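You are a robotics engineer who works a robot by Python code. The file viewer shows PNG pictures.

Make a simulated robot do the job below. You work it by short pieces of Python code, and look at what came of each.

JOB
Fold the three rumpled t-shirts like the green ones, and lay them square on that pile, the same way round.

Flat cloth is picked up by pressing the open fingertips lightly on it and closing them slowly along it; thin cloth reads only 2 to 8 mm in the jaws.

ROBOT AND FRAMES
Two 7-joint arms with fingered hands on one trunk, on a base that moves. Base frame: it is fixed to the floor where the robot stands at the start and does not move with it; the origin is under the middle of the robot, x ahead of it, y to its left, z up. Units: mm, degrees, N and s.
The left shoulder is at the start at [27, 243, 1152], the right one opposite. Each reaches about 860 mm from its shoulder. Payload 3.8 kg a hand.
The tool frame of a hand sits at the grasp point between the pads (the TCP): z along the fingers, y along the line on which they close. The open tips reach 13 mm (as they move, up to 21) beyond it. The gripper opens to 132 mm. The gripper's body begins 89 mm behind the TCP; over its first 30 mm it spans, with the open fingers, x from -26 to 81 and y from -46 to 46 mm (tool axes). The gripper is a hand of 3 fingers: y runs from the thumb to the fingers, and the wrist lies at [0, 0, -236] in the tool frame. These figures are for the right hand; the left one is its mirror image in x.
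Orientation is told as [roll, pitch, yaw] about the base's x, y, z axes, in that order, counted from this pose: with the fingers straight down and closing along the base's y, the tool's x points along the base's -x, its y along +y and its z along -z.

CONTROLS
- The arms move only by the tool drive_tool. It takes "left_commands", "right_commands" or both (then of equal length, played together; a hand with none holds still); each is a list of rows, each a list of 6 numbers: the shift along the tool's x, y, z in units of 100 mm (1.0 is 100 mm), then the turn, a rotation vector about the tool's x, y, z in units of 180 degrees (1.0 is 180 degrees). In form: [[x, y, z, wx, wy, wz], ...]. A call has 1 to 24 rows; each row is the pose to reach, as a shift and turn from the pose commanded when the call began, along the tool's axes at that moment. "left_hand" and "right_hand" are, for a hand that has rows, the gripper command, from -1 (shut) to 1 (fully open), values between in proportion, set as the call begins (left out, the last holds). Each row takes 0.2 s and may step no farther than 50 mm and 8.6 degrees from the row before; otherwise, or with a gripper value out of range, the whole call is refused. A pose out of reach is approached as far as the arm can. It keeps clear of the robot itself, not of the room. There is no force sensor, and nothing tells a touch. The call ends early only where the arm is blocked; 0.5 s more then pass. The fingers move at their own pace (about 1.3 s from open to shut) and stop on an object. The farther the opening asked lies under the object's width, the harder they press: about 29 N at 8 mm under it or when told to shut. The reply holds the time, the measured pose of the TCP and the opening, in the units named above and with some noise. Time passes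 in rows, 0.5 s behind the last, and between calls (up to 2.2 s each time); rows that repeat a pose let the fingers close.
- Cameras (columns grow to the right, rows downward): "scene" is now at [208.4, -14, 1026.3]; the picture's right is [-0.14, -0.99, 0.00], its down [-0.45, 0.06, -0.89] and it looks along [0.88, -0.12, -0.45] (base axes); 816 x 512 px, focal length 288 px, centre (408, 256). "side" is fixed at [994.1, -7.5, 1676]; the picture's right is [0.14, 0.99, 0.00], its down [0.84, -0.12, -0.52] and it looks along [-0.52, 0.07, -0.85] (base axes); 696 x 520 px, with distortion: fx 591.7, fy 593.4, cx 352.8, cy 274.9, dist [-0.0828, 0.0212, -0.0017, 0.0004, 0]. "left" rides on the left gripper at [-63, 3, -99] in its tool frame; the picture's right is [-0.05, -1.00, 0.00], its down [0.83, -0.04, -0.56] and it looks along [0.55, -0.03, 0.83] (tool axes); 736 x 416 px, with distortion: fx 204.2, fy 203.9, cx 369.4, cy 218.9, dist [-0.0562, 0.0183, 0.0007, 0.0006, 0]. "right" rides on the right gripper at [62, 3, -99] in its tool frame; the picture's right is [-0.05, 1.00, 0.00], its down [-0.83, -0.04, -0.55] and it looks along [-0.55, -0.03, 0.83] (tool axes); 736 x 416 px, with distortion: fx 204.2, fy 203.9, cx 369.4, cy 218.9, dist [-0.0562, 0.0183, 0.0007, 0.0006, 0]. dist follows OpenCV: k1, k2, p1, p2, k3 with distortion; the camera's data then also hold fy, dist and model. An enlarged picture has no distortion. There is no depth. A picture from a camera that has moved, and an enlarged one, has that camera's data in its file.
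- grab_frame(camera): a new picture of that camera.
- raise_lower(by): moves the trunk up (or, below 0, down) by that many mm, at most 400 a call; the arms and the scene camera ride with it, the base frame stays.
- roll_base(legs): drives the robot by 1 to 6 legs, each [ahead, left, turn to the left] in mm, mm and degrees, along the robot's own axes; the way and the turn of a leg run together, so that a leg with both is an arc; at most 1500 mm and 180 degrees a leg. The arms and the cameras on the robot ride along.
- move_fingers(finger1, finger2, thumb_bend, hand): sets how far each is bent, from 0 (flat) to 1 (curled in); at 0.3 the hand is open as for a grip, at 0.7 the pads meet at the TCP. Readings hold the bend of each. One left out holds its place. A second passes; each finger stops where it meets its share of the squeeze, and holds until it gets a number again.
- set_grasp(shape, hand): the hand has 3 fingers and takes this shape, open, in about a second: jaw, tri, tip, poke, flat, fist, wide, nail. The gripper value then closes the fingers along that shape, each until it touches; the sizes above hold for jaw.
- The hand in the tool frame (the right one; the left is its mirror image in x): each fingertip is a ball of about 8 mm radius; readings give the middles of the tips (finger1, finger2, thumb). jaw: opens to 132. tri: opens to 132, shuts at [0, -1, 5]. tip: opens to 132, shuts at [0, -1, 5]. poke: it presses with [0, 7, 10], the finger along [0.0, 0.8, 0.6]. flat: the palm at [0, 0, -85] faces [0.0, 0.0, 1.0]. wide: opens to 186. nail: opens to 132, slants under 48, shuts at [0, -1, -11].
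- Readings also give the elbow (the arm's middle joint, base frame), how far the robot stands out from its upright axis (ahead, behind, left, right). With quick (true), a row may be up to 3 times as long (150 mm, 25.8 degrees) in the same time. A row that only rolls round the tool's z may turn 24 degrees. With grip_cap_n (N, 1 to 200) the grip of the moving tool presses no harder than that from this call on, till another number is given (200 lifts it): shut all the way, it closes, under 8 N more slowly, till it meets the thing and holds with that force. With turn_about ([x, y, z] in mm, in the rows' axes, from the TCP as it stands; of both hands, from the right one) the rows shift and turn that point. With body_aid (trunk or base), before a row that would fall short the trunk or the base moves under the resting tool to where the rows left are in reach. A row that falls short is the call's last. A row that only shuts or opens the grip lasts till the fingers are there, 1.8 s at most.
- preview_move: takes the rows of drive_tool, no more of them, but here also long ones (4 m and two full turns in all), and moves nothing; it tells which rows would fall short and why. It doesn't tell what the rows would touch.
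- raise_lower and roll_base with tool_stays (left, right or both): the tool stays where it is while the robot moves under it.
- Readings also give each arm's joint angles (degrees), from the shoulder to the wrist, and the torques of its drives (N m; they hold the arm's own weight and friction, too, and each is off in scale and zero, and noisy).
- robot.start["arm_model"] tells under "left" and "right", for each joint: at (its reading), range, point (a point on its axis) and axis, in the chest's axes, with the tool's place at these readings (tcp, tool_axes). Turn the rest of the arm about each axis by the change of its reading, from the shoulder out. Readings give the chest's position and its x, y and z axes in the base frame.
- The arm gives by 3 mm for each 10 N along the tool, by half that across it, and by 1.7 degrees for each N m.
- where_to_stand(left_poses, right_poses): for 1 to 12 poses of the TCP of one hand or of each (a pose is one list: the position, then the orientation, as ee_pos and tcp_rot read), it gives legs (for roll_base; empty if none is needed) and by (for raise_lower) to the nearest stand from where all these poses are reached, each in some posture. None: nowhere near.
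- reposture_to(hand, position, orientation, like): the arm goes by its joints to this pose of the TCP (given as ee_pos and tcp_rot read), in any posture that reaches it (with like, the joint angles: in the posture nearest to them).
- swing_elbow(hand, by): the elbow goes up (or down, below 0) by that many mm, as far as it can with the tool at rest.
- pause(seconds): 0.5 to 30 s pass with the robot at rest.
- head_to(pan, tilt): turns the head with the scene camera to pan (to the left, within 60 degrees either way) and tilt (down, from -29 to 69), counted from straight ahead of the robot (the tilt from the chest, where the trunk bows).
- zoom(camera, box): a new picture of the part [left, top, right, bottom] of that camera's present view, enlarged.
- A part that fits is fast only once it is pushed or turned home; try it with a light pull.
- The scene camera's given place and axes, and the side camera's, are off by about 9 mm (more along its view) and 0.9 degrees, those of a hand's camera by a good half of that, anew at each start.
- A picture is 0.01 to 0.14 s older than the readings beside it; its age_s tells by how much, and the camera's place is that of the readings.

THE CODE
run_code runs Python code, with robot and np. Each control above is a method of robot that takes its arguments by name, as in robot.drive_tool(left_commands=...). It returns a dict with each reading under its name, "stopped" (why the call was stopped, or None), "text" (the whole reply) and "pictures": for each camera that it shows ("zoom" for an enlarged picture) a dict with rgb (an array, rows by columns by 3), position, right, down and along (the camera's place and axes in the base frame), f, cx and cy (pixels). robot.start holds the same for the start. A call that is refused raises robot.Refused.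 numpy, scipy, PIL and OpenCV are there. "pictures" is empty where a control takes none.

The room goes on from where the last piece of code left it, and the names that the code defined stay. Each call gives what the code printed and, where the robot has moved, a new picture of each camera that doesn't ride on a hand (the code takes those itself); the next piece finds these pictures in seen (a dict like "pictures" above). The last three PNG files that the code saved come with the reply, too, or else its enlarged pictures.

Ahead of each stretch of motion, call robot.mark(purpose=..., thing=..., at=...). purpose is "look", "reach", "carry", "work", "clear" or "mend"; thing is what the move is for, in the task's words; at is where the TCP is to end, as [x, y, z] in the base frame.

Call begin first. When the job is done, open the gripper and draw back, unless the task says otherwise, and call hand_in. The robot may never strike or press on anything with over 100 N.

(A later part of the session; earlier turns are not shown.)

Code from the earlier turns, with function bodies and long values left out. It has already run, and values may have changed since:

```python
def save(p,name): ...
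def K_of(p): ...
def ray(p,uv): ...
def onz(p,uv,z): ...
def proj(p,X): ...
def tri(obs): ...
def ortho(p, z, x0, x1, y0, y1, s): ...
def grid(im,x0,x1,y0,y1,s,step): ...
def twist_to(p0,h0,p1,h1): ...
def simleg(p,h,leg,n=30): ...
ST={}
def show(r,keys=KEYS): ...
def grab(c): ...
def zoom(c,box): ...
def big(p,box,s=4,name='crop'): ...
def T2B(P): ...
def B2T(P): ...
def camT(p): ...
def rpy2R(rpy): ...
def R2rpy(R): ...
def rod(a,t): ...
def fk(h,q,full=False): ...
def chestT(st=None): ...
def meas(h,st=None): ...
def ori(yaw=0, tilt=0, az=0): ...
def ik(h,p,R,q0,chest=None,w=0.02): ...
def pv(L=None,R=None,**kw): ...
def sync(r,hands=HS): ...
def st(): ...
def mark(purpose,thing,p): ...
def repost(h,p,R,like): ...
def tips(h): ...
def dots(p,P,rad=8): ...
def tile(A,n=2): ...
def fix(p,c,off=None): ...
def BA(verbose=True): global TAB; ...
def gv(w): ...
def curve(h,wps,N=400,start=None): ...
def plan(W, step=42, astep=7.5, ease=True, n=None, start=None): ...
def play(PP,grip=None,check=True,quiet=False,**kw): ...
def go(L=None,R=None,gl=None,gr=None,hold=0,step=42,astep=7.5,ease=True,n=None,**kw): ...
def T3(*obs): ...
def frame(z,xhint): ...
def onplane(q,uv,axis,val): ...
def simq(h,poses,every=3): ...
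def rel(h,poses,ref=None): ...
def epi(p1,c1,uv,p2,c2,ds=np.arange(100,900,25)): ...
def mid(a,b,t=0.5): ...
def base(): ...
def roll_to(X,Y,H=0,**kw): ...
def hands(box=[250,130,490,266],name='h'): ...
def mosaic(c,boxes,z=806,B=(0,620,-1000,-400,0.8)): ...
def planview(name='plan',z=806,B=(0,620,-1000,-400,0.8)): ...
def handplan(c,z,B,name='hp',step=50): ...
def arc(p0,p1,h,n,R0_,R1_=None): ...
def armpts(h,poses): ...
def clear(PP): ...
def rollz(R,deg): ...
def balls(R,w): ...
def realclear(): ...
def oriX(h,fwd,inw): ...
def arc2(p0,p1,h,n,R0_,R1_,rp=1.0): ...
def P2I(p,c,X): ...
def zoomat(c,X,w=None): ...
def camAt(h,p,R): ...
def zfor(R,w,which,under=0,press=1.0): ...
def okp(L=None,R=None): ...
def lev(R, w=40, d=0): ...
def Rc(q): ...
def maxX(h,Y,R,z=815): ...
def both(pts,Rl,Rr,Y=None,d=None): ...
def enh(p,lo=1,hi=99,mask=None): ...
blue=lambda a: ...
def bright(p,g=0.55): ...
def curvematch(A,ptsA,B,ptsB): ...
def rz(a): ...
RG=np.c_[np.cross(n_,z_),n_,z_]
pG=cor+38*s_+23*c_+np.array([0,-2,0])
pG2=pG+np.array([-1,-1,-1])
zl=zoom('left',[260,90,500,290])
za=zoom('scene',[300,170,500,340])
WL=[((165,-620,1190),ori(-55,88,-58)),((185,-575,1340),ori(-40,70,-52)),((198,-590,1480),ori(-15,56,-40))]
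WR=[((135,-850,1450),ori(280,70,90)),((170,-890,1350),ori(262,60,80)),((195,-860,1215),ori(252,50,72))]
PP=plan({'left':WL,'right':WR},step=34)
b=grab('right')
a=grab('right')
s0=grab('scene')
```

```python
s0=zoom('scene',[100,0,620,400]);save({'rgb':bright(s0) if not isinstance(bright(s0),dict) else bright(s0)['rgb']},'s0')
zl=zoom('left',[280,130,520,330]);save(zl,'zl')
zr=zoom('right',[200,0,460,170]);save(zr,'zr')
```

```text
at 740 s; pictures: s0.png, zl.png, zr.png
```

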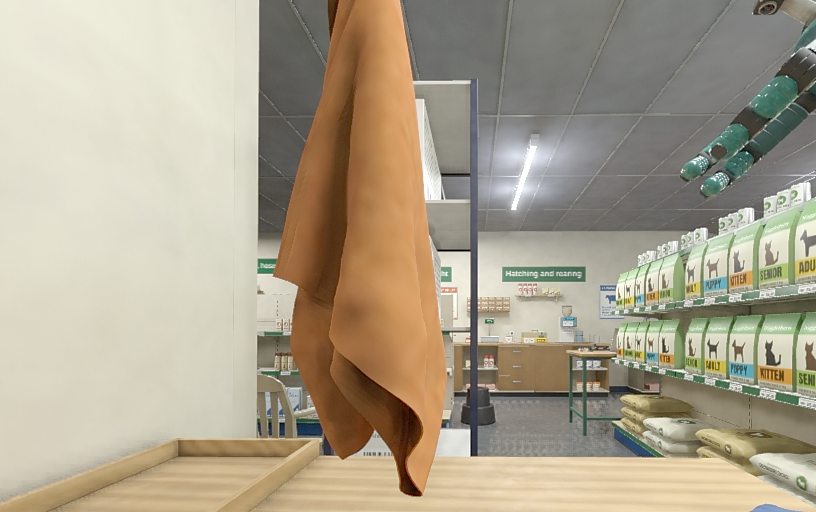

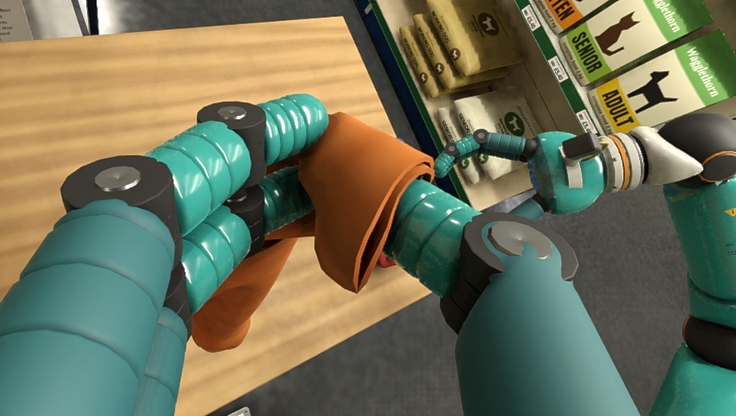

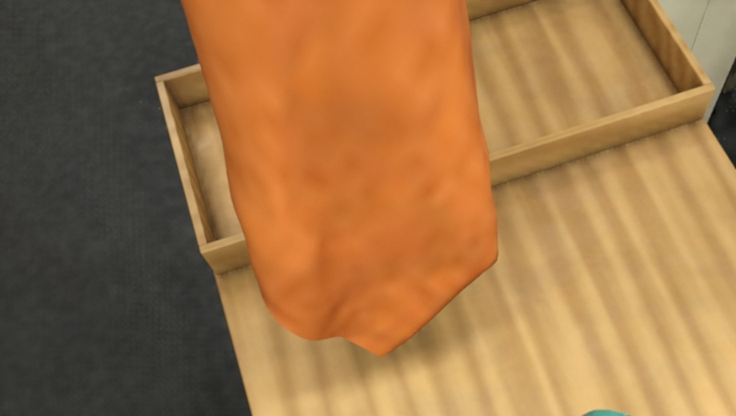

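```python
mark('reach','orange t-shirt (left sleeve)',(175,-680,1010))
RH3=ori(100,46,-62)
WL=[((180,-590,1450),ori(20,40,-35)),((165,-595,1435),ori(62,34,-42)),((165,-610,1440),RH3)]
RR=ori(252,76,72)
WR=[((175,-890,1170),ori(252,58,72)),((160,-870,1100),ori(252,68,72)),((145,-850,1040),RR)]
PP=plan({'left':WL,'right':WR},step=34,astep=7)
pv(L=PP['left'],R=PP['right']);simq('left',PP['left'],4);simq('right',PP['right'],4)
for h in PP: PP[h]+=[PP[h][-1]]*3
play(PP,{'right':30})
a=grab('left');b=grab('right')
save({'rgb':np.vstack([a['rgb'],b['rgb']])},'hc')
```

```text
every row is in reach
l 0 [124.  52. -34.  68. -93.  95. -49.] 0
l 4 [129.  50. -40.  63. -91. 103. -26.] 0
l 8 [131.  48. -44.  60. -87. 107.  -0.] 0
l 12 [132.  48. -44.  56. -84. 109.  25.] 0
l 16 [127.  49. -38.  57. -80. 105.  49.] 0
l 19 [123.  49. -33.  61. -78. 101.  66.] 0
r 0 [ 101.   84.  -64.   88.  -43.   71. -131.] 0
r 4 [  90.   88.  -62.   96.  -37.   59. -139.] 0
r 8 [  79.   90.  -59.  102.  -31.   48. -149.] 0
r 12 [  65.   89.  -53.  106.  -25.   40. -159.] 0
r 16 [  52.   84.  -44.  108.  -25.   36. -166.] 0
r 19 [  44.   80.  -38.  109.  -27.   35. -168.] 0
left [ 167.9 -606.4 1439.4] err [ 2.9  3.6 -0.6] z [ 0.3 -0.6 -0.7] w 0.1 q [126.  54. -44.  60. -70.  97.  64.]
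right [ 145.1 -847.5 1040.1] err [0.1 2.5 0.1] z [ 0.3  0.9 -0.2] w 29.9 q [  49.   82.  -44.  109.  -21.   34. -172.]
t 744.4 base [-341.5 -688.3] 0.4 chest [-340.2 -691.  1167.4] stopped None
at 745 s; pictures: scene, side, hc.png
```

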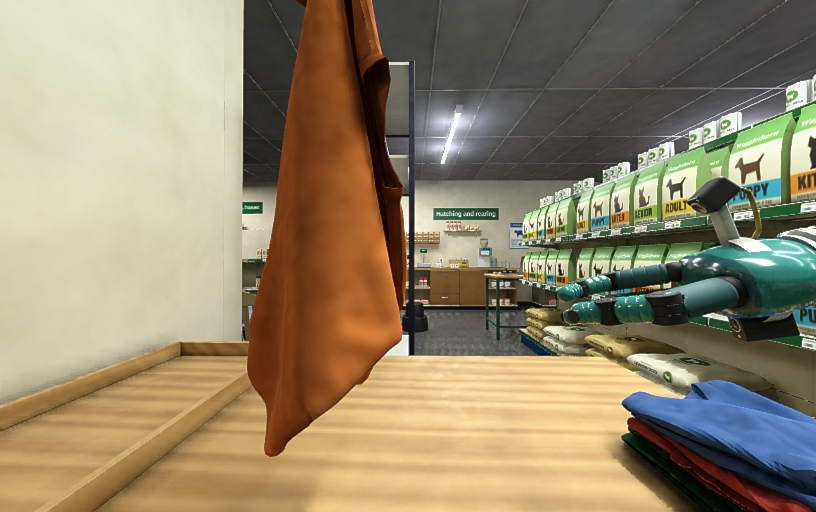

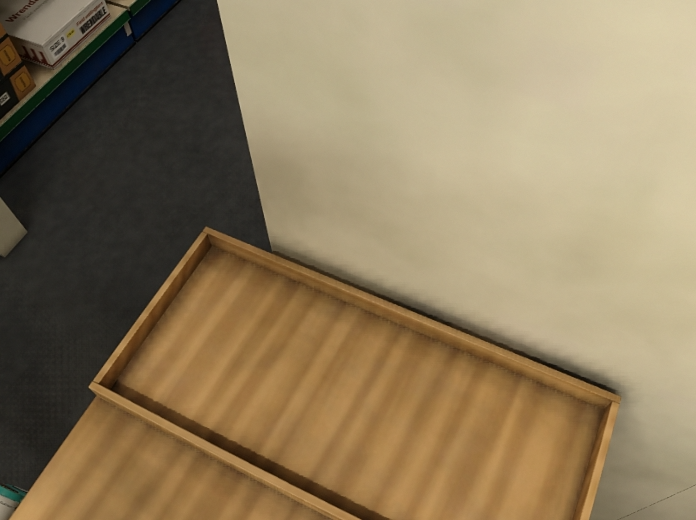

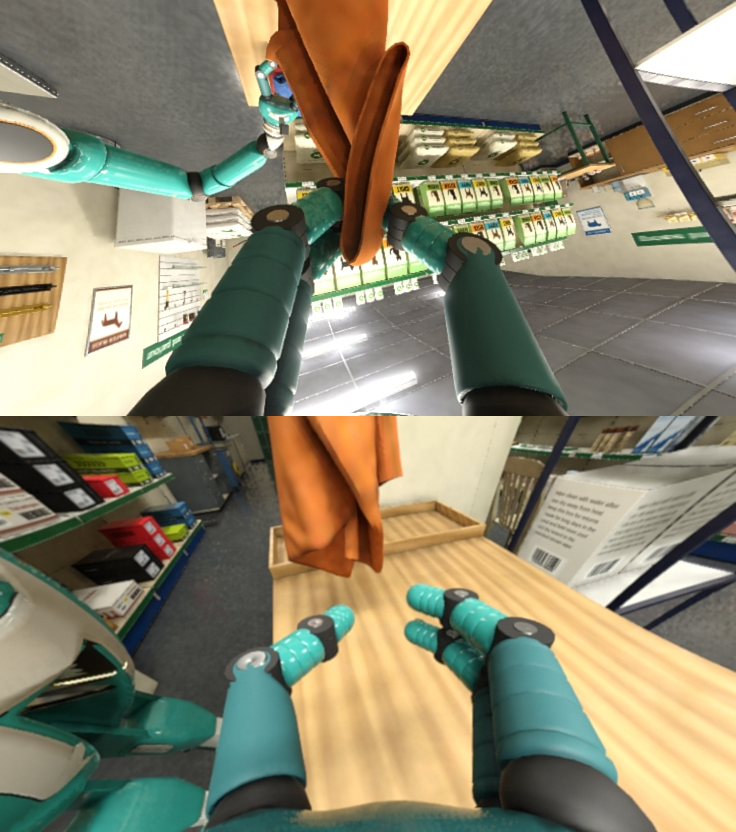

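```python
za=zoom('scene',[220,200,520,470]);save({'rgb':bright(za) if not isinstance(bright(za),dict) else bright(za)['rgb']},'za')
zr=zoom('right',[210,0,490,180]);save(zr,'zr')
zl=zoom('left',[220,0,460,160]);save(zl,'zl')
```

```text
at 747 s; pictures: za.png, zr.png, zl.png
```

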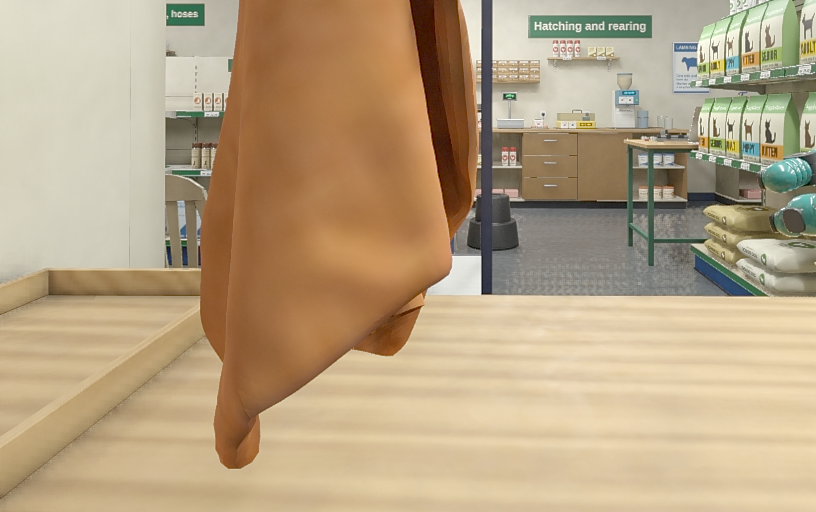

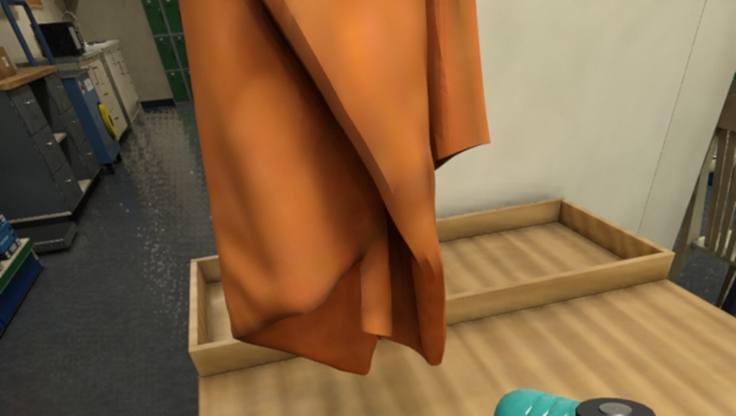

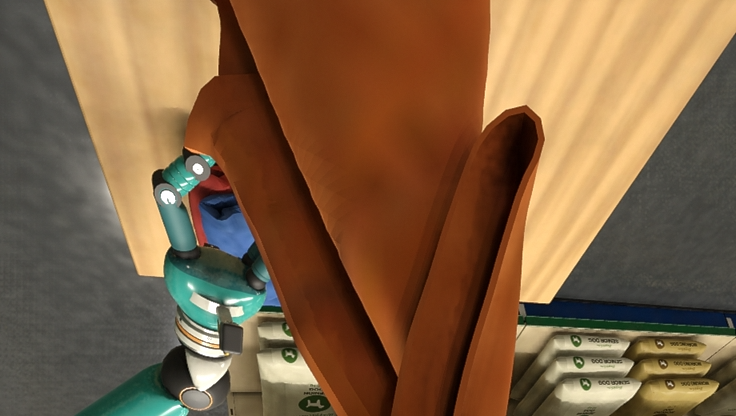

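```python
print('tip',T3((za,'scene',(390,354)),(zr,'right',(436,364))))
print('hem corner',T3((za,'scene',(237,468)),(zr,'right',(362,374))))
print('bulge',T3((za,'scene',(451,270)),(zr,'right',(300,313))))
curvematch((zr,'right'),[(445,340),(444,290),(437,230),(434,170),(428,110),(427,40)],(za,'scene'),[(400,350),(422,310),(452,240),(472,200),(476,120),(470,50),(462,0)])
curvematch((zr,'right'),[(410,245),(380,190),(330,110),(290,45)],(za,'scene'),[(400,350),(422,310),(452,240),(472,200),(476,120),(470,50),(462,0)])
for X in (170,190,210): print(onplane(fix(zr,'right'),(380,335),0,X))
print(fix(zr,'right')['position'])
```

```text
tip (array([ 223.3, -630.1,  931.5]), [2.1, 1.7])
hem corner (array([ 175.3, -554.1,  889.6]), [3.4, 1.9])
bulge (array([ 127.3, -675.4, 1012.9]), [3.4, 2.9])
(445, 340) [ 223.2 -650.   960.7] 0.0 0.99
(444, 290) [ 215.2 -669.2 1005.3] 0.7 1.96
(437, 230) [ 206.  -683.1 1043.2] 0.2 3.2
(434, 170) [ 204.3 -684.5 1069.6] 0.1 3.74
(428, 110) [ 201.9 -684.4 1091.5] 0.1 4.22
(427, 40) [ 202.8 -682.6 1112.9] 0.7 4.73
(410, 245) [ 190.8 -683.1 1038.3] 0.4 3.05
(380, 190) [ 177.  -684.7 1064.7] 1.3 3.59
(330, 110) [ 158.7 -685.  1095.5] 0.2 4.34
(290, 45) [ 147.4 -683.6 1115.2] 0.1 4.91
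[ 170.  -679.7  990.9]
[ 190.  -585.9  940. ]
[ 210.  -492.1  889.1]
[ 117.  -928.3 1125.8]
at 747 s; pictures: none, as the robot has not moved
```

```python
q0=np.array(ST['right_joint angles'])
for pp in [(215,-690,1020),(250,-720,1030)]:
 for az in (72,85):
  for tl in (76,88):
        Rn=ori(az+180,tl,az)
        PP=plan({'right':[(np.array(pp)-70*Rn[:,2],Rn),(pp,Rn)]});q=q0.copy();qs=[]
        for p_,R_ in PP['right']: q,e=ik('right',p_,R_,q);qs.append(q[6])
        print(pp,az,tl,q.round(),round(e),round(min(qs)),okp(R=PP['right']))
print(okp(L=[((185,-650,1495),ori(85,54,-72))]),B2T(ST['right_elbow']))
```

```text
(215, -690, 1020) 72 76 [  76.   60.  -70.   98.  -26.   17. -166.] 0 -169 True
(215, -690, 1020) 72 88 [  56.   49.  -46.   94.  -37.   25. -169.] 0 -169 True
(215, -690, 1020) 85 76 [  72.   52.  -59.   84.  -31.   41. -168.] 0 -169 True
(215, -690, 1020) 85 88 [  57.   40.  -35.   80.  -43.   50. -168.] 0 -169 True
(250, -720, 1030) 72 76 [  75.   59.  -65.   89.  -27.   27. -166.] 0 -169 True
(250, -720, 1030) 72 88 [  57.   48.  -41.   86.  -38.   34. -169.] 0 -169 True
(250, -720, 1030) 85 76 [  73.   50.  -54.   73.  -33.   51. -169.] 0 -169 True
(250, -720, 1030) 85 88 [  59.   36.  -28.   68.  -47.   61. -168.] 0 -169 True
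True [ -178.2 -1224.1  1137.9]
at 747 s; pictures: scene, side
```

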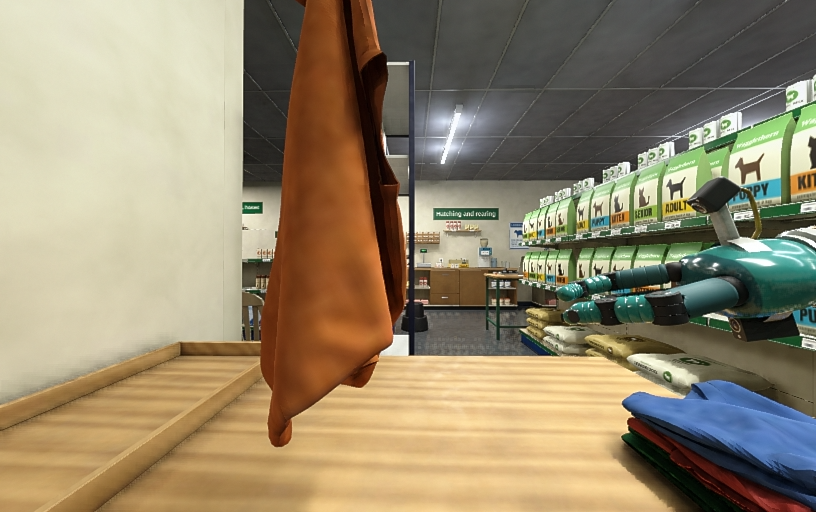

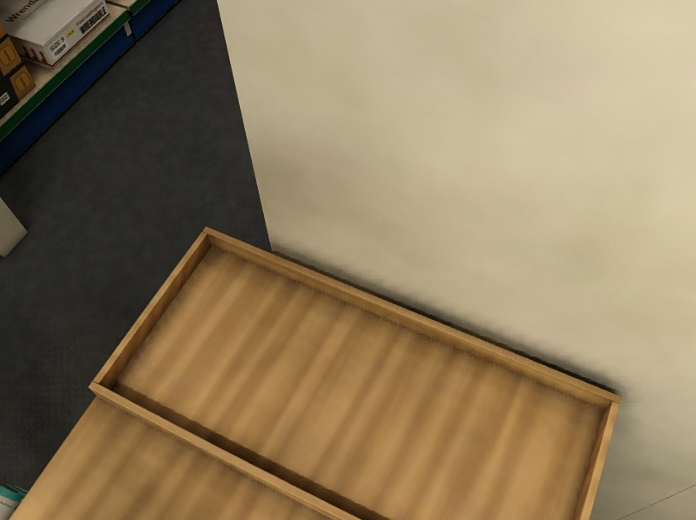

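```python
RR=ori(262,86,82);RH4=ori(85,54,-72)
go(L=[((182,-650,1495),RH4)],R=[((205,-790,1022),RR)],n=7,hold=3)
za=zoom('scene',[270,170,540,400]);save({'rgb':bright(za) if not isinstance(bright(za),dict) else bright(za)['rgb']},'za')
zr=zoom('right',[220,20,500,240]);save(zr,'zr')
```

```text
left [ 183.4 -647.2 1493.8] err [ 1.4  2.8 -1.2] z [ 0.2 -0.8 -0.6] w 0.1 q [135.  42. -42.  32. -69.  98.  41.]
right [ 205.7 -789.  1022.6] err [0.7 1.  0.6] z [ 0.1  1.  -0.1] w 29.9 q [  49.   50.  -28.   84.  -41.   56. -168.]
t 749.7 base [-341.5 -688.3] 0.4 chest [-340.4 -691.1 1167.5] stopped None
at 751 s; pictures: scene, side, za.png, zr.png
```

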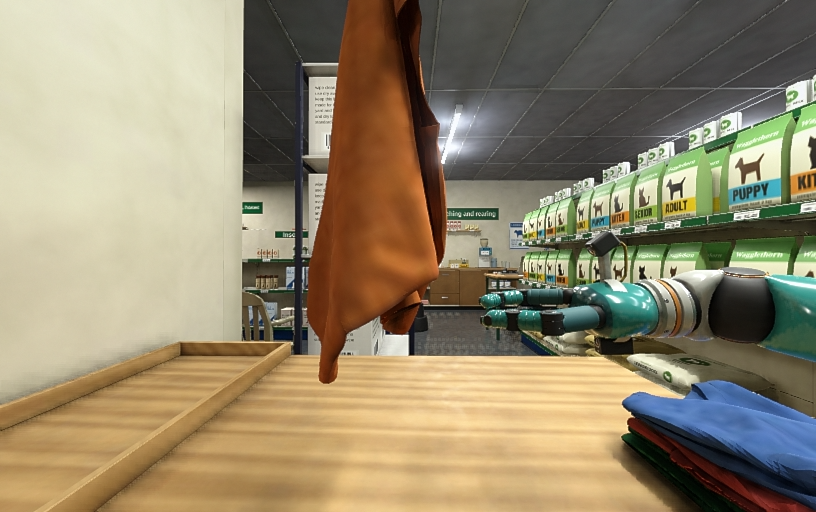

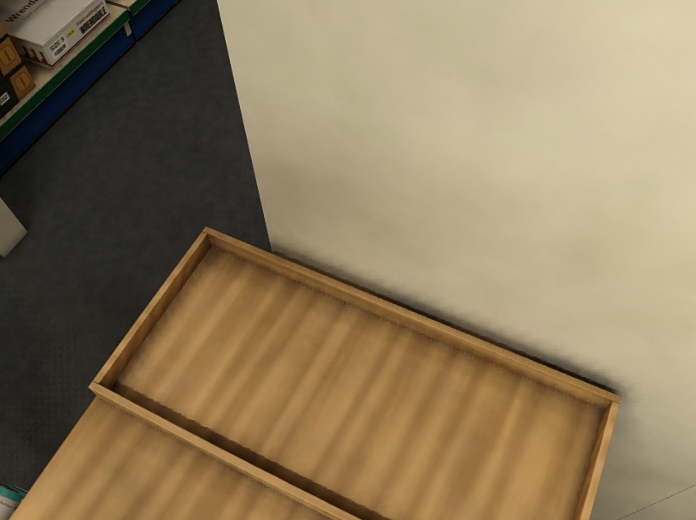

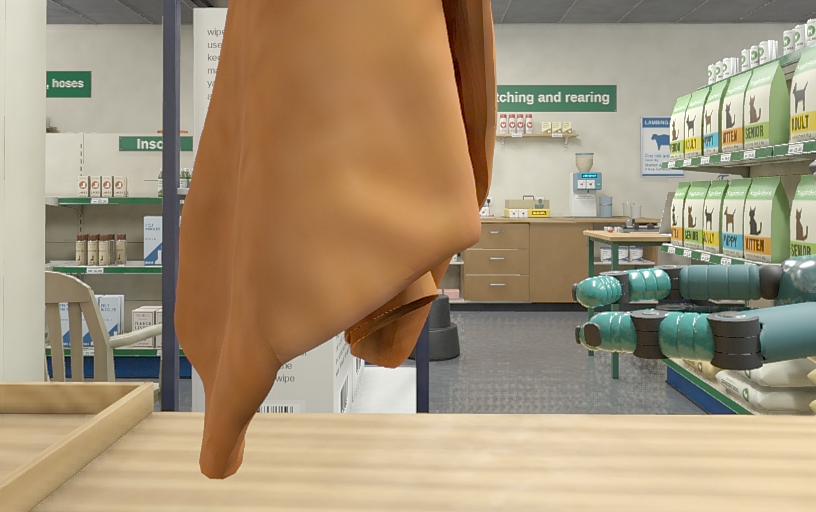

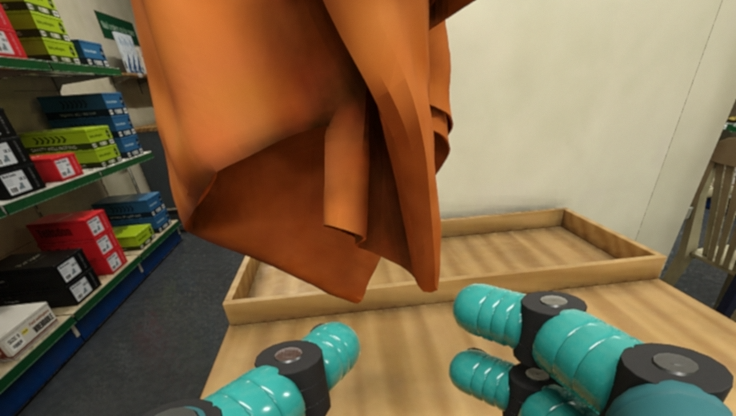

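```python
za=zoom('scene',[340,240,500,350]);save({'rgb':bright(za) if not isinstance(bright(za),dict) else bright(za)['rgb']},'za')
zr=zoom('right',[290,40,470,190]);save({'rgb':bright(zr) if not isinstance(bright(zr),dict) else bright(zr)['rgb']},'zr')
```

```text
at 755 s; pictures: za.png, zr.png
```

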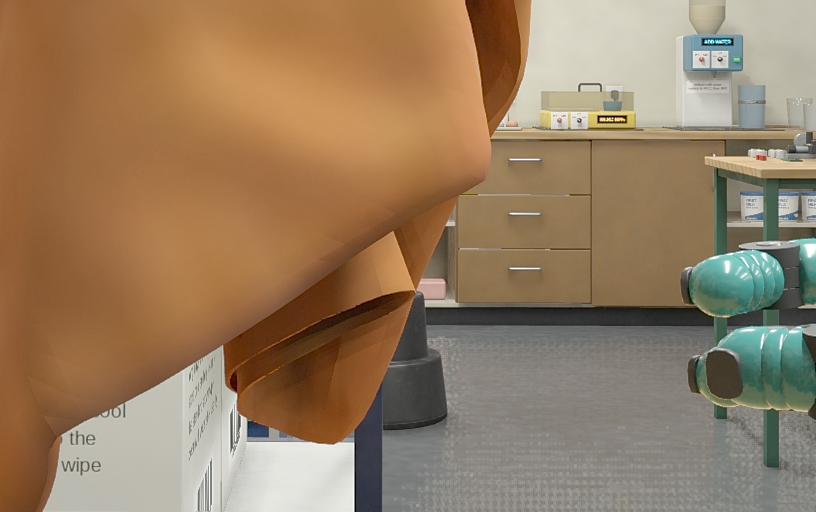

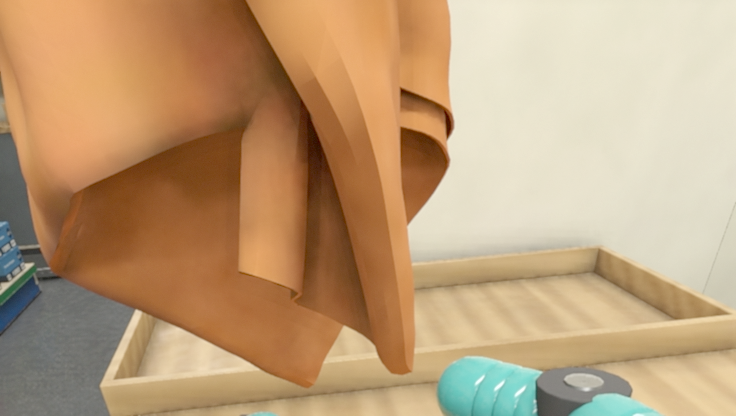

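```python
print('tip',T3((za,'scene',(340,443)),(zr,'right',(400,374))))
print('underarm',T3((za,'scene',(415,291)),(zr,'right',(245,273))),T3((za,'scene',(230,385)),(zr,'right',(296,298))))
edge=[(345,440),(372,415),(390,360),(412,300),(435,245),(458,200),(490,135),(520,80)]
print('centre');curvematch((zr,'right'),[(397,340),(393,290),(385,240),(372,180),(355,120)],(za,'scene'),edge)
print('far');curvematch((zr,'right'),[(414,340),(412,290),(407,240),(402,180)],(za,'scene'),edge)
print('near');curvematch((zr,'right'),[(375,340),(362,290),(349,240),(330,180)],(za,'scene'),edge)
print(tips('right'))
```

```text
tip (array([ 235.7, -684.3,  990.7]), [4.3, 2.8])
underarm (array([ 179.6, -702.2, 1040.8]), [2.0, 1.5]) (array([ 196.6, -658.3, 1016.1]), [0.1, 0.1])
centre
(397, 340) [ 231.5 -695.4 1009.3] 0.2 1.62
(393, 290) [ 228.2 -702.8 1030.6] 0.6 2.95
(385, 240) [ 224.  -710.1 1048.5] 0.5 4.19
(372, 180) [ 218.7 -718.3 1066.1] 0.6 5.45
(355, 120) [ 213.4 -725.1 1080.5] 0.6 6.37
far
(414, 340) [ 238.  -695.9 1008.9] 0.6 1.69
(412, 290) [ 234.7 -703.2 1030.1] 0.6 2.99
(407, 240) [ 230.9 -710.4 1047.8] 0.7 4.19
(402, 180) [ 227.  -719.  1065.6] 0.7 5.45
near
(375, 340) [ 223.2 -695.  1010.1] 0.6 1.55
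(362, 290) [ 217.7 -702.1 1031.3] 0.2 2.88
(349, 240) [ 212.9 -709.  1049.1] 0.3 4.12
(330, 180) [ 207.2 -717.4 1066.9] 0.4 5.45
[[ 228.6 -785.9 1034. ]
 [ 228.3 -788.2 1010.4]
 [ 182.7 -781.  1022.2]]
at 755 s; pictures: none, as the robot has not moved
```

```python
RR2=ori(268,88,88);pR=np.array([226,-681,1031.])
mark('reach','orange t-shirt (left sleeve)',pR)
go(R=[((225,-745,1028),RR2),(pR,RR2)],gr=27,step=18,hold=1)
za=zoom('scene',[340,240,500,350]);save({'rgb':bright(za) if not isinstance(bright(za),dict) else bright(za)['rgb']},'za')
zr=zoom('right',[250,90,490,290]);save({'rgb':bright(zr) if not isinstance(bright(zr),dict) else bright(zr)['rgb']},'zr')
```

```text
left [ 183.3 -647.2 1493.8] err [ 1.3  2.8 -1.2] z [ 0.2 -0.8 -0.6] w 0.1 q [135.  42. -42.  32. -69.  98.  41.]
right [ 226.7 -680.2 1029.2] err [ 0.7  0.8 -1.8] z [ 0.  1. -0.] w 28.3 q [  59.   34.  -30.   72.  -48.   58. -167.]
t 757.5 base [-341.5 -688.3] 0.4 chest [-340.1 -691.2 1167.2] stopped None
at 759 s; pictures: scene, side, za.png, zr.png
```

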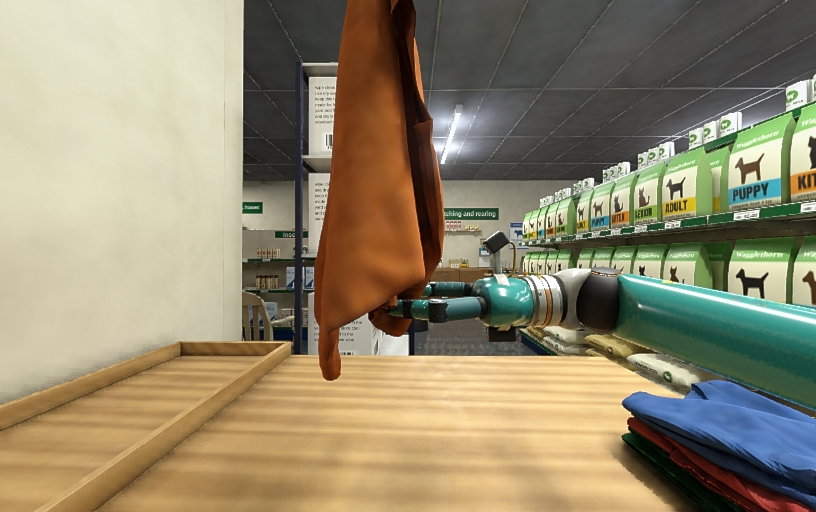

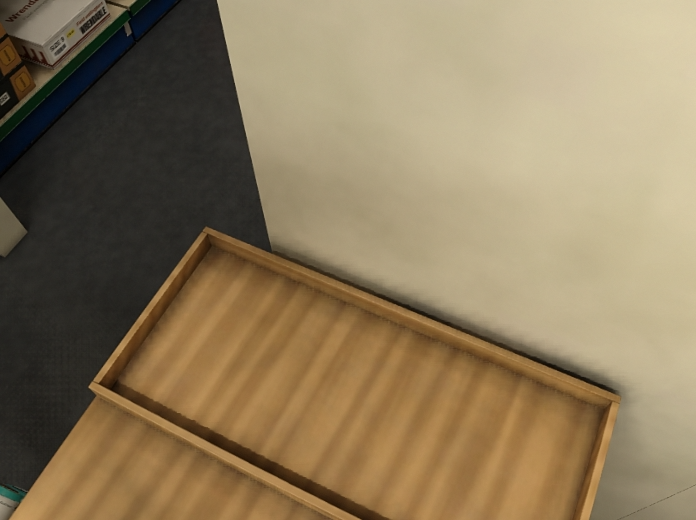

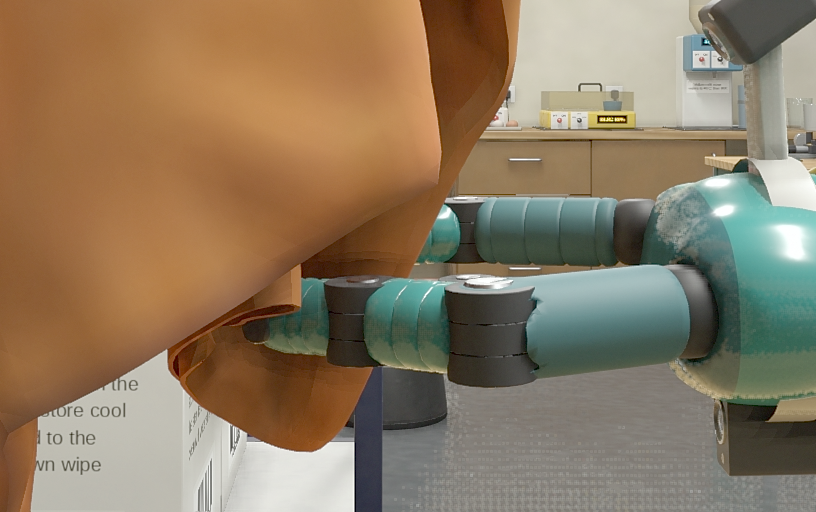

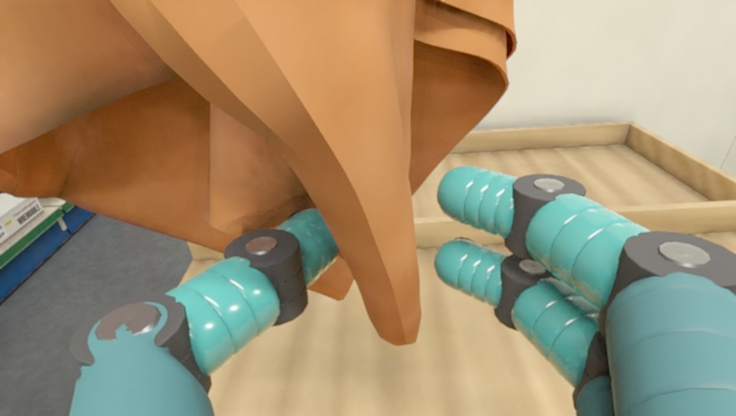

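```python
go(R=[(pR+np.array([-2,3,0]),RR2)],gr=0,n=2,hold=3,grip_cap_n=16)
za=zoom('scene',[340,240,500,350]);save({'rgb':bright(za) if not isinstance(bright(za),dict) else bright(za)['rgb']},'za')
zr=zoom('right',[250,90,490,290]);save({'rgb':bright(zr) if not isinstance(bright(zr),dict) else bright(zr)['rgb']},'zr')
```

```text
left [ 183.4 -647.2 1493.9] err [ 1.4  2.8 -1.1] z [ 0.2 -0.8 -0.6] w 0.1 q [135.  42. -42.  32. -69.  98.  41.]
right [ 224.3 -676.5 1029.6] err [ 0.3  1.5 -1.4] z [ 0.  1. -0.] w 0.1 q [  59.   34.  -30.   73.  -49.   58. -166.]
t 761.1 base [-341.5 -688.3] 0.4 chest [-340.1 -691.2 1167.2] stopped None
at 763 s; pictures: scene, side, za.png, zr.png
```

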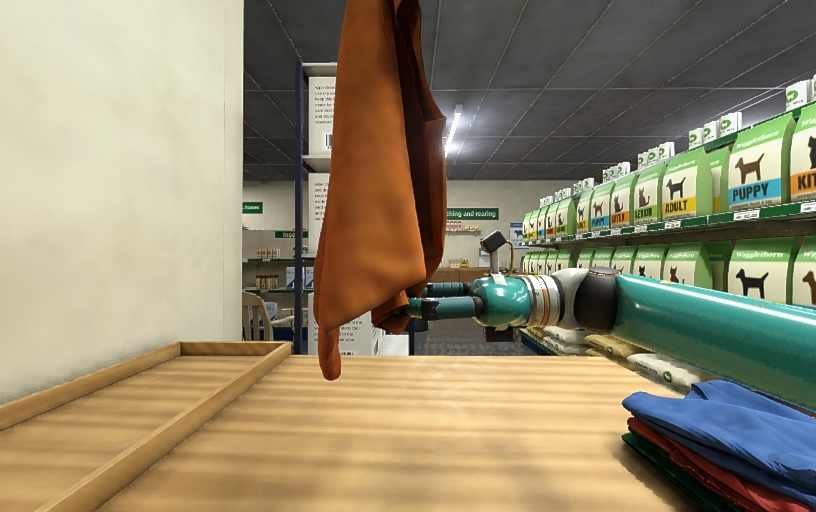

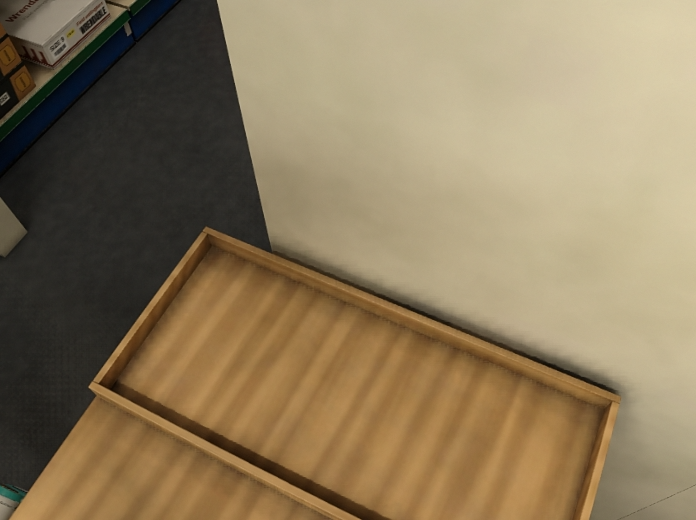

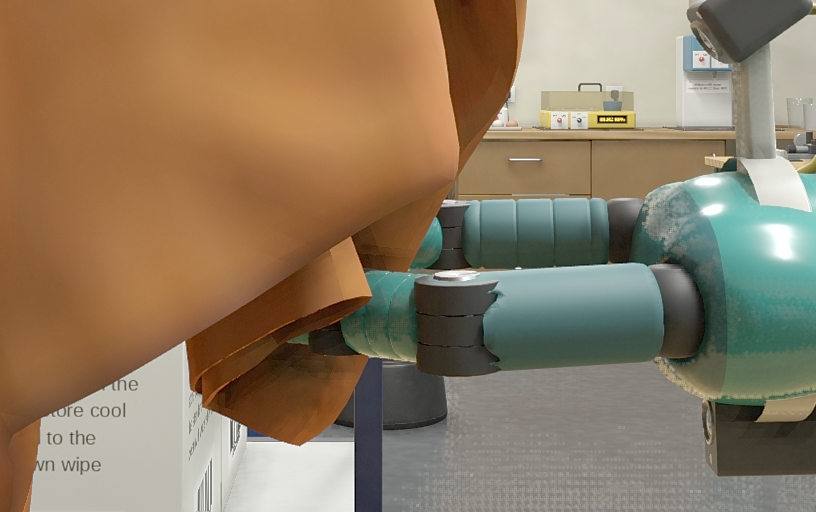

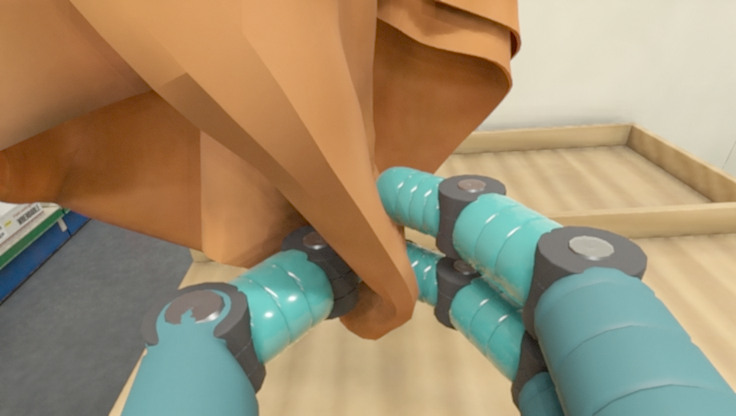

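```python
mark('work','orange t-shirt (spread it)',(245,-690,1290))
YO=-690;dO=224
RSl2=ori(88,56,-58);RSr2=ori(270,42,8)
WL=[((205,-585,1465),mid(RH4,RSl2,0.33)),((228,-510,1385),mid(RH4,RSl2,0.7)),((245,YO+dO,1290),RSl2)]
WR=[((235,-780,1065),ori(268,74,72)),((242,-870,1160),ori(269,56,45)),((245,YO-dO,1290),RSr2)]
PP=plan({'left':WL,'right':WR},step=30)
print([int(np.linalg.norm(a[0]-b[0])) for a,b in zip(PP['left'],PP['right'])])
pv(L=PP['left'],R=PP['right']);simq('left',PP['left'],4);simq('right',PP['right'],4)
for h in PP: PP[h]+=[PP[h][-1]]*1
play(PP)
a=grab('left');b=grab('right')
save({'rgb':np.vstack([a['rgb'],b['rgb']])},'hc')
```

```text
[463, 457, 451, 446, 441, 435, 429, 426, 424, 425, 428, 434, 443, 448]
every row is in reach
l 0 [135.  42. -42.  33. -69.  98.  40.] 0
l 4 [125.  53. -40.  46. -69.  96.  39.] 0
l 8 [109.  63. -36.  63. -68.  89.  37.] 0
l 12 [ 93.  70. -32.  75. -67.  80.  32.] 0
l 13 [ 91.  70. -31.  76. -67.  79.  32.] 0
r 0 [  59.   38.  -31.   76.  -49.   56. -166.] 0
r 4 [  64.   66.  -41.   96.  -57.   40. -156.] 0
r 8 [  89.   83.  -56.  105.  -79.   46. -133.] 0
r 12 [ 115.   74.  -62.   94.  -92.   81. -131.] 0
r 13 [ 118.   73.  -63.   92.  -93.   85. -132.] 0
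left [ 245.4 -463.8 1287.9] err [ 0.4  2.2 -2.1] z [ 0.4 -0.7 -0.6] w 0.1 q [ 92.  72. -35.  76. -64.  77.  31.]
right [ 245.9 -912.4 1291. ] err [0.9 1.6 1. ] z [ 0.7  0.1 -0.8] w 0.1 q [ 110.   68.  -49.   91.  -99.   93. -133.]
t 767.3 base [-341.5 -688.3] 0.4 chest [-339.1 -689.6 1165.8] stopped None
at 768 s; pictures: scene, side, hc.png
```

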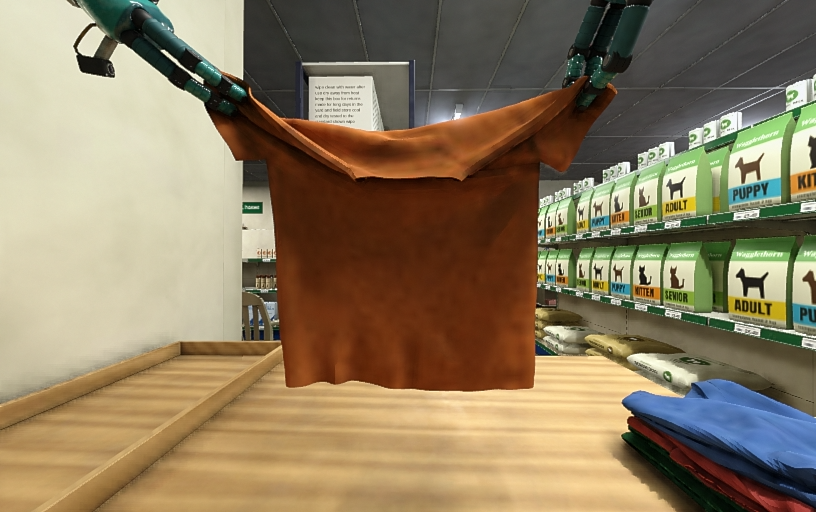

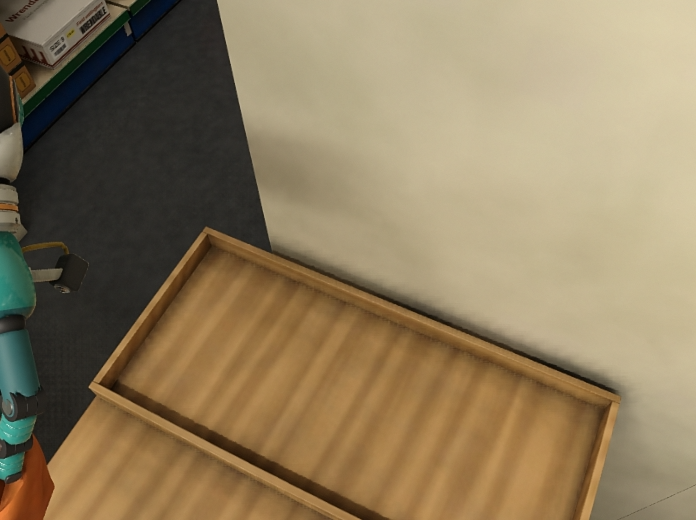

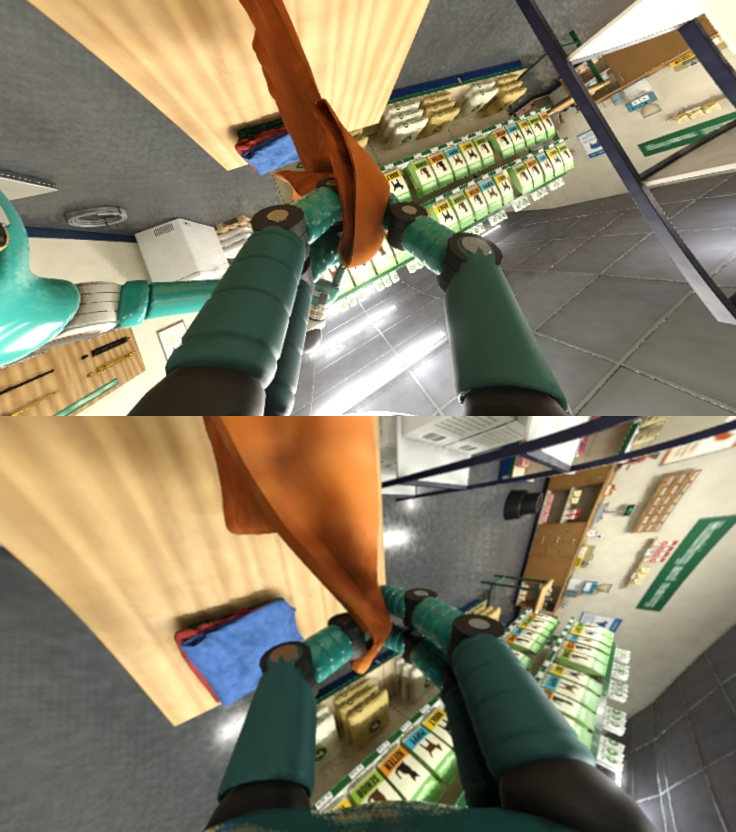

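```python
sc=grab('scene');lc=grab('left');rc=grab('right');pf=fix(sc,'scene')
for uv in [(286,387),(410,389),(533,388),(410,128),(357,180),(463,180)]:
    print(uv,[onplane(pf,uv,0,X).round() for X in (200,250)])
print(T3((sc,'scene',(533,388)),(rc,'right',(228,115))))
print(T3((sc,'scene',(463,180)),(lc,'left',(276,173))))
zl=zoom('left',[220,0,460,240]);save(zl,'zl')
```

```text
(286, 387) [array([ 200., -549.,  941.]), array([ 250., -527.,  919.])]
(410, 389) [array([ 200., -690.,  939.]), array([ 250., -689.,  916.])]
(533, 388) [array([ 200., -828.,  941.]), array([ 250., -848.,  918.])]
(410, 128) [array([ 200., -690., 1234.]), array([ 250., -690., 1257.])]
(357, 180) [array([ 200., -630., 1175.]), array([ 250., -621., 1189.])]
(463, 180) [array([ 200., -750., 1175.]), array([ 250., -759., 1188.])]
(array([ 237.3, -846.9,  922.9]), [3.1, 2.1])
(array([ 185.9, -736.3, 1147.3]), [24.1, 13.8])
at 770 s; pictures: zl.png
```

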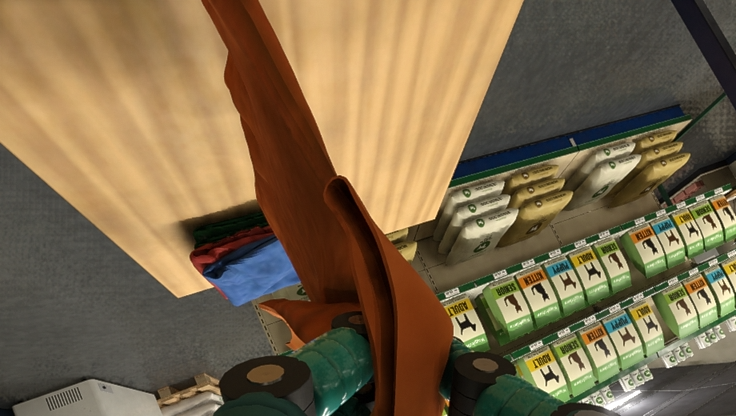

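```python
r=robot.head_to(pan=0,tilt=48);sync(r,())
mark('work','orange t-shirt (lay it flat)',(0,-690,900))
dO=227
pts=[(320,1230),(325,1185),(275,1122),(190,1045),(100,975),(25,926),(-5,900)]
RLs=[ori(88,54,-52),ori(88,54,-52),ori(89,50,-56),ori(90,45,-62),ori(90,40,-70),ori(90,36,-78),ori(90,33,-82)]
RRs=[ori(270,t,a) for t,a in [(42,8),(42,8),(38,8),(30,8),(22,8),(15,8),(12,8)]]
D=both(pts,RLs,RRs,Y=YO,d=dO)
PP=plan({'left':D['L'],'right':D['R']},step=32)
print(len(PP['left']));pv(L=PP['left'],R=PP['right']);simq('left',PP['left'],4);simq('right',PP['right'],4)
p_,R_=PP['left'][-1];print('cam',p_+R_@np.array([-63,3,-99]),p_+R_@np.array([-88,3,-95]))
```

```text
20
every row is in reach
l 0 [ 94.  70. -36.  73. -66.  77.  30.] 0
l 4 [ 88.  64. -40.  69. -73.  69.  21.] 0
l 8 [ 72.  73. -39.  89. -70.  63.  28.] 0
l 12 [ 58.  83. -38. 108. -68.  57.  33.] 0
l 16 [ 46.  92. -40. 123. -68.  49.  34.] 0
l 19 [ 41.  95. -44. 131. -74.  47.  39.] 0
r 0 [ 109.   68.  -49.   89. -100.   91. -134.] 0
r 4 [  99.   63.  -52.   84. -107.   80. -137.] 0
r 8 [  88.   71.  -52.  105. -107.   80. -125.] 0
r 12 [  80.   77.  -53.  123. -105.   81. -115.] 0
r 16 [  72.   81.  -56.  138. -106.   81. -105.] 0
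r 19 [  39.   61.  -24.  141. -115.  107. -110.] 12
cam [ -14.1 -356.6  948.8] [ -13.2 -337.8  932. ]
at 772 s; pictures: scene, side
```

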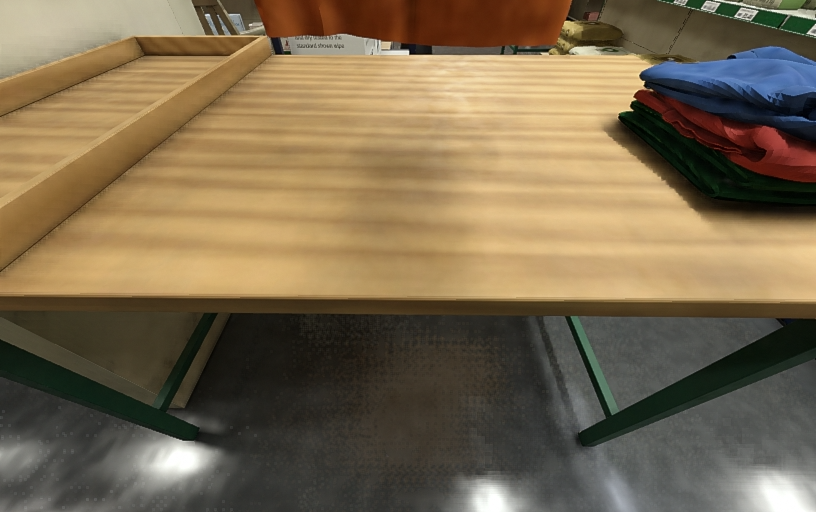

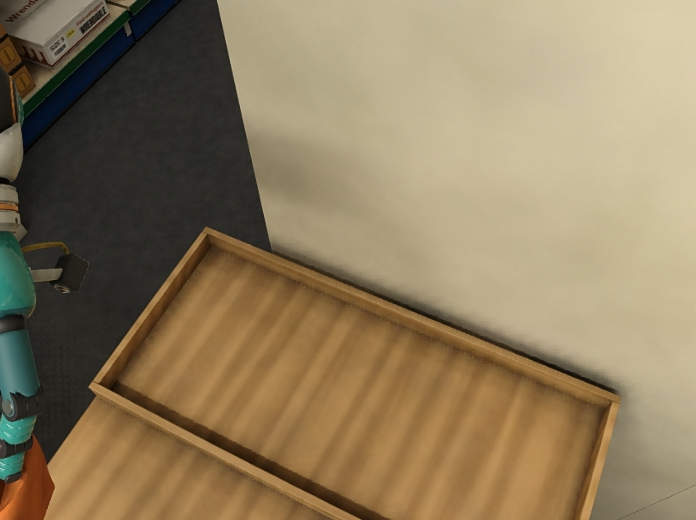

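```python
pts=[(320,1230),(325,1185),(275,1122),(190,1047),(100,982),(28,936),(0,905)]
D=both(pts,RLs,RRs,Y=YO,d=dO)
go(**D,step=32,hold=1)
a=grab('left');b=grab('right')
save({'rgb':np.vstack([a['rgb'],b['rgb']])},'hc')
```

```text
left [  -0.5 -462.   904.2] err [-0.5  1.  -0.8] z [ 0.1 -0.5 -0.8] w 0.1 q [ 41.  93. -44. 129. -73.  48.  38.]
right [   1.3 -916.7  905.3] err [1.3 0.3 0.3] z [ 0.2  0.  -1. ] w 0.1 q [  70.   81.  -64.  143. -109.   79.  -99.]
t 776.1 base [-341.5 -688.3] 0.4 chest [-341.1 -689.9 1169.6] stopped None
at 777 s; pictures: scene, side, hc.png
```

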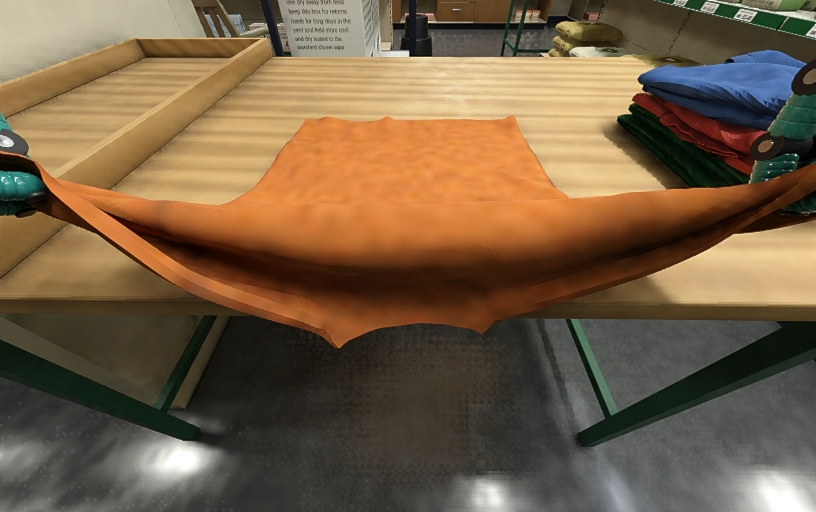

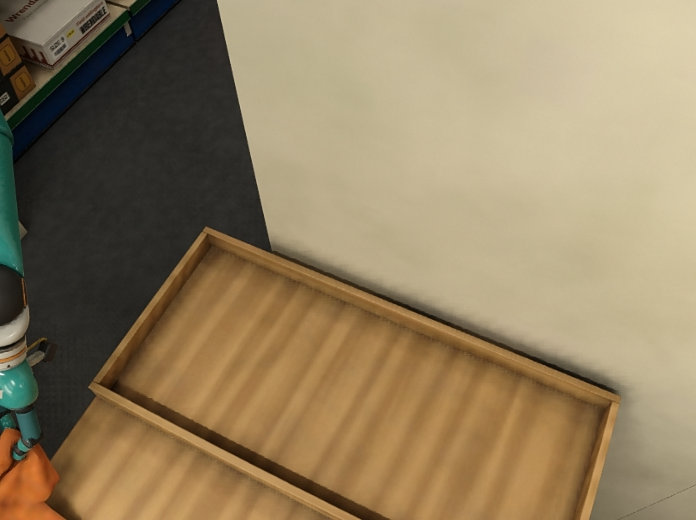

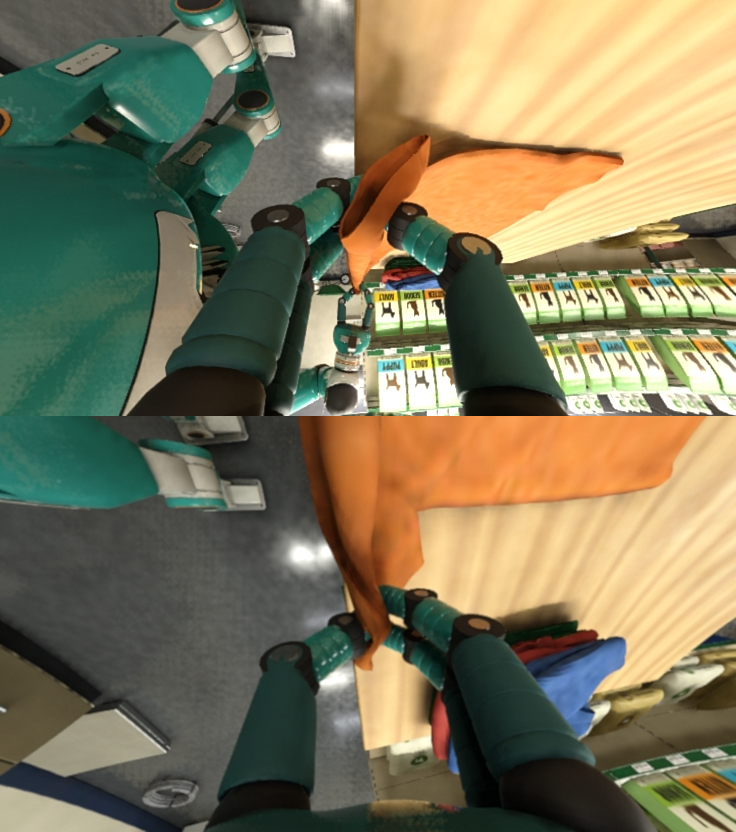

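```python
RLe=ori(90,25,-82);RRe=ori(270,12,8)
go(L=[((26,YO+226,878),ori(90,29,-82)),((18,YO+225,832),RLe)],R=[((26,YO-226,878),RRe),((18,YO-225,832),RRe)],step=22,quiet=True)
mark('clear','orange t-shirt',(20,-690,905))
go(L=[((16,YO+226,833),RLe)],R=[((16,YO-226,833),RRe)],gl=40,gr=40,n=2,hold=1,quiet=True)
go(L=[((18,YO+240,865),RLe),((30,YO+245,905),ori(90,20,-70))],R=[((18,YO-228,865),RRe),((30,YO-228,905),RRe)],step=25)
planview('plan',z=804,B=(-120,500,-1020,-360,0.8))
a=grab('left');b=grab('right')
save({'rgb':np.vstack([a['rgb'],b['rgb']])},'hc')
```

```text
left [  31.2 -443.1  903.9] err [ 1.2  1.9 -1.1] z [ 0.1 -0.3 -0.9] w 41.0 q [ 52.  88. -48. 129. -88.  62.  52.]
right [  30.4 -917.7  904.4] err [ 0.4  0.3 -0.6] z [ 0.2  0.  -1. ] w 39.7 q [  70.   79.  -63.  137. -107.   79. -103.]
t 782.0 base [-341.5 -688.3] 0.4 chest [-341.2 -689.8 1168. ] stopped None
at 783 s; pictures: scene, side, plan.png, hc.png
```

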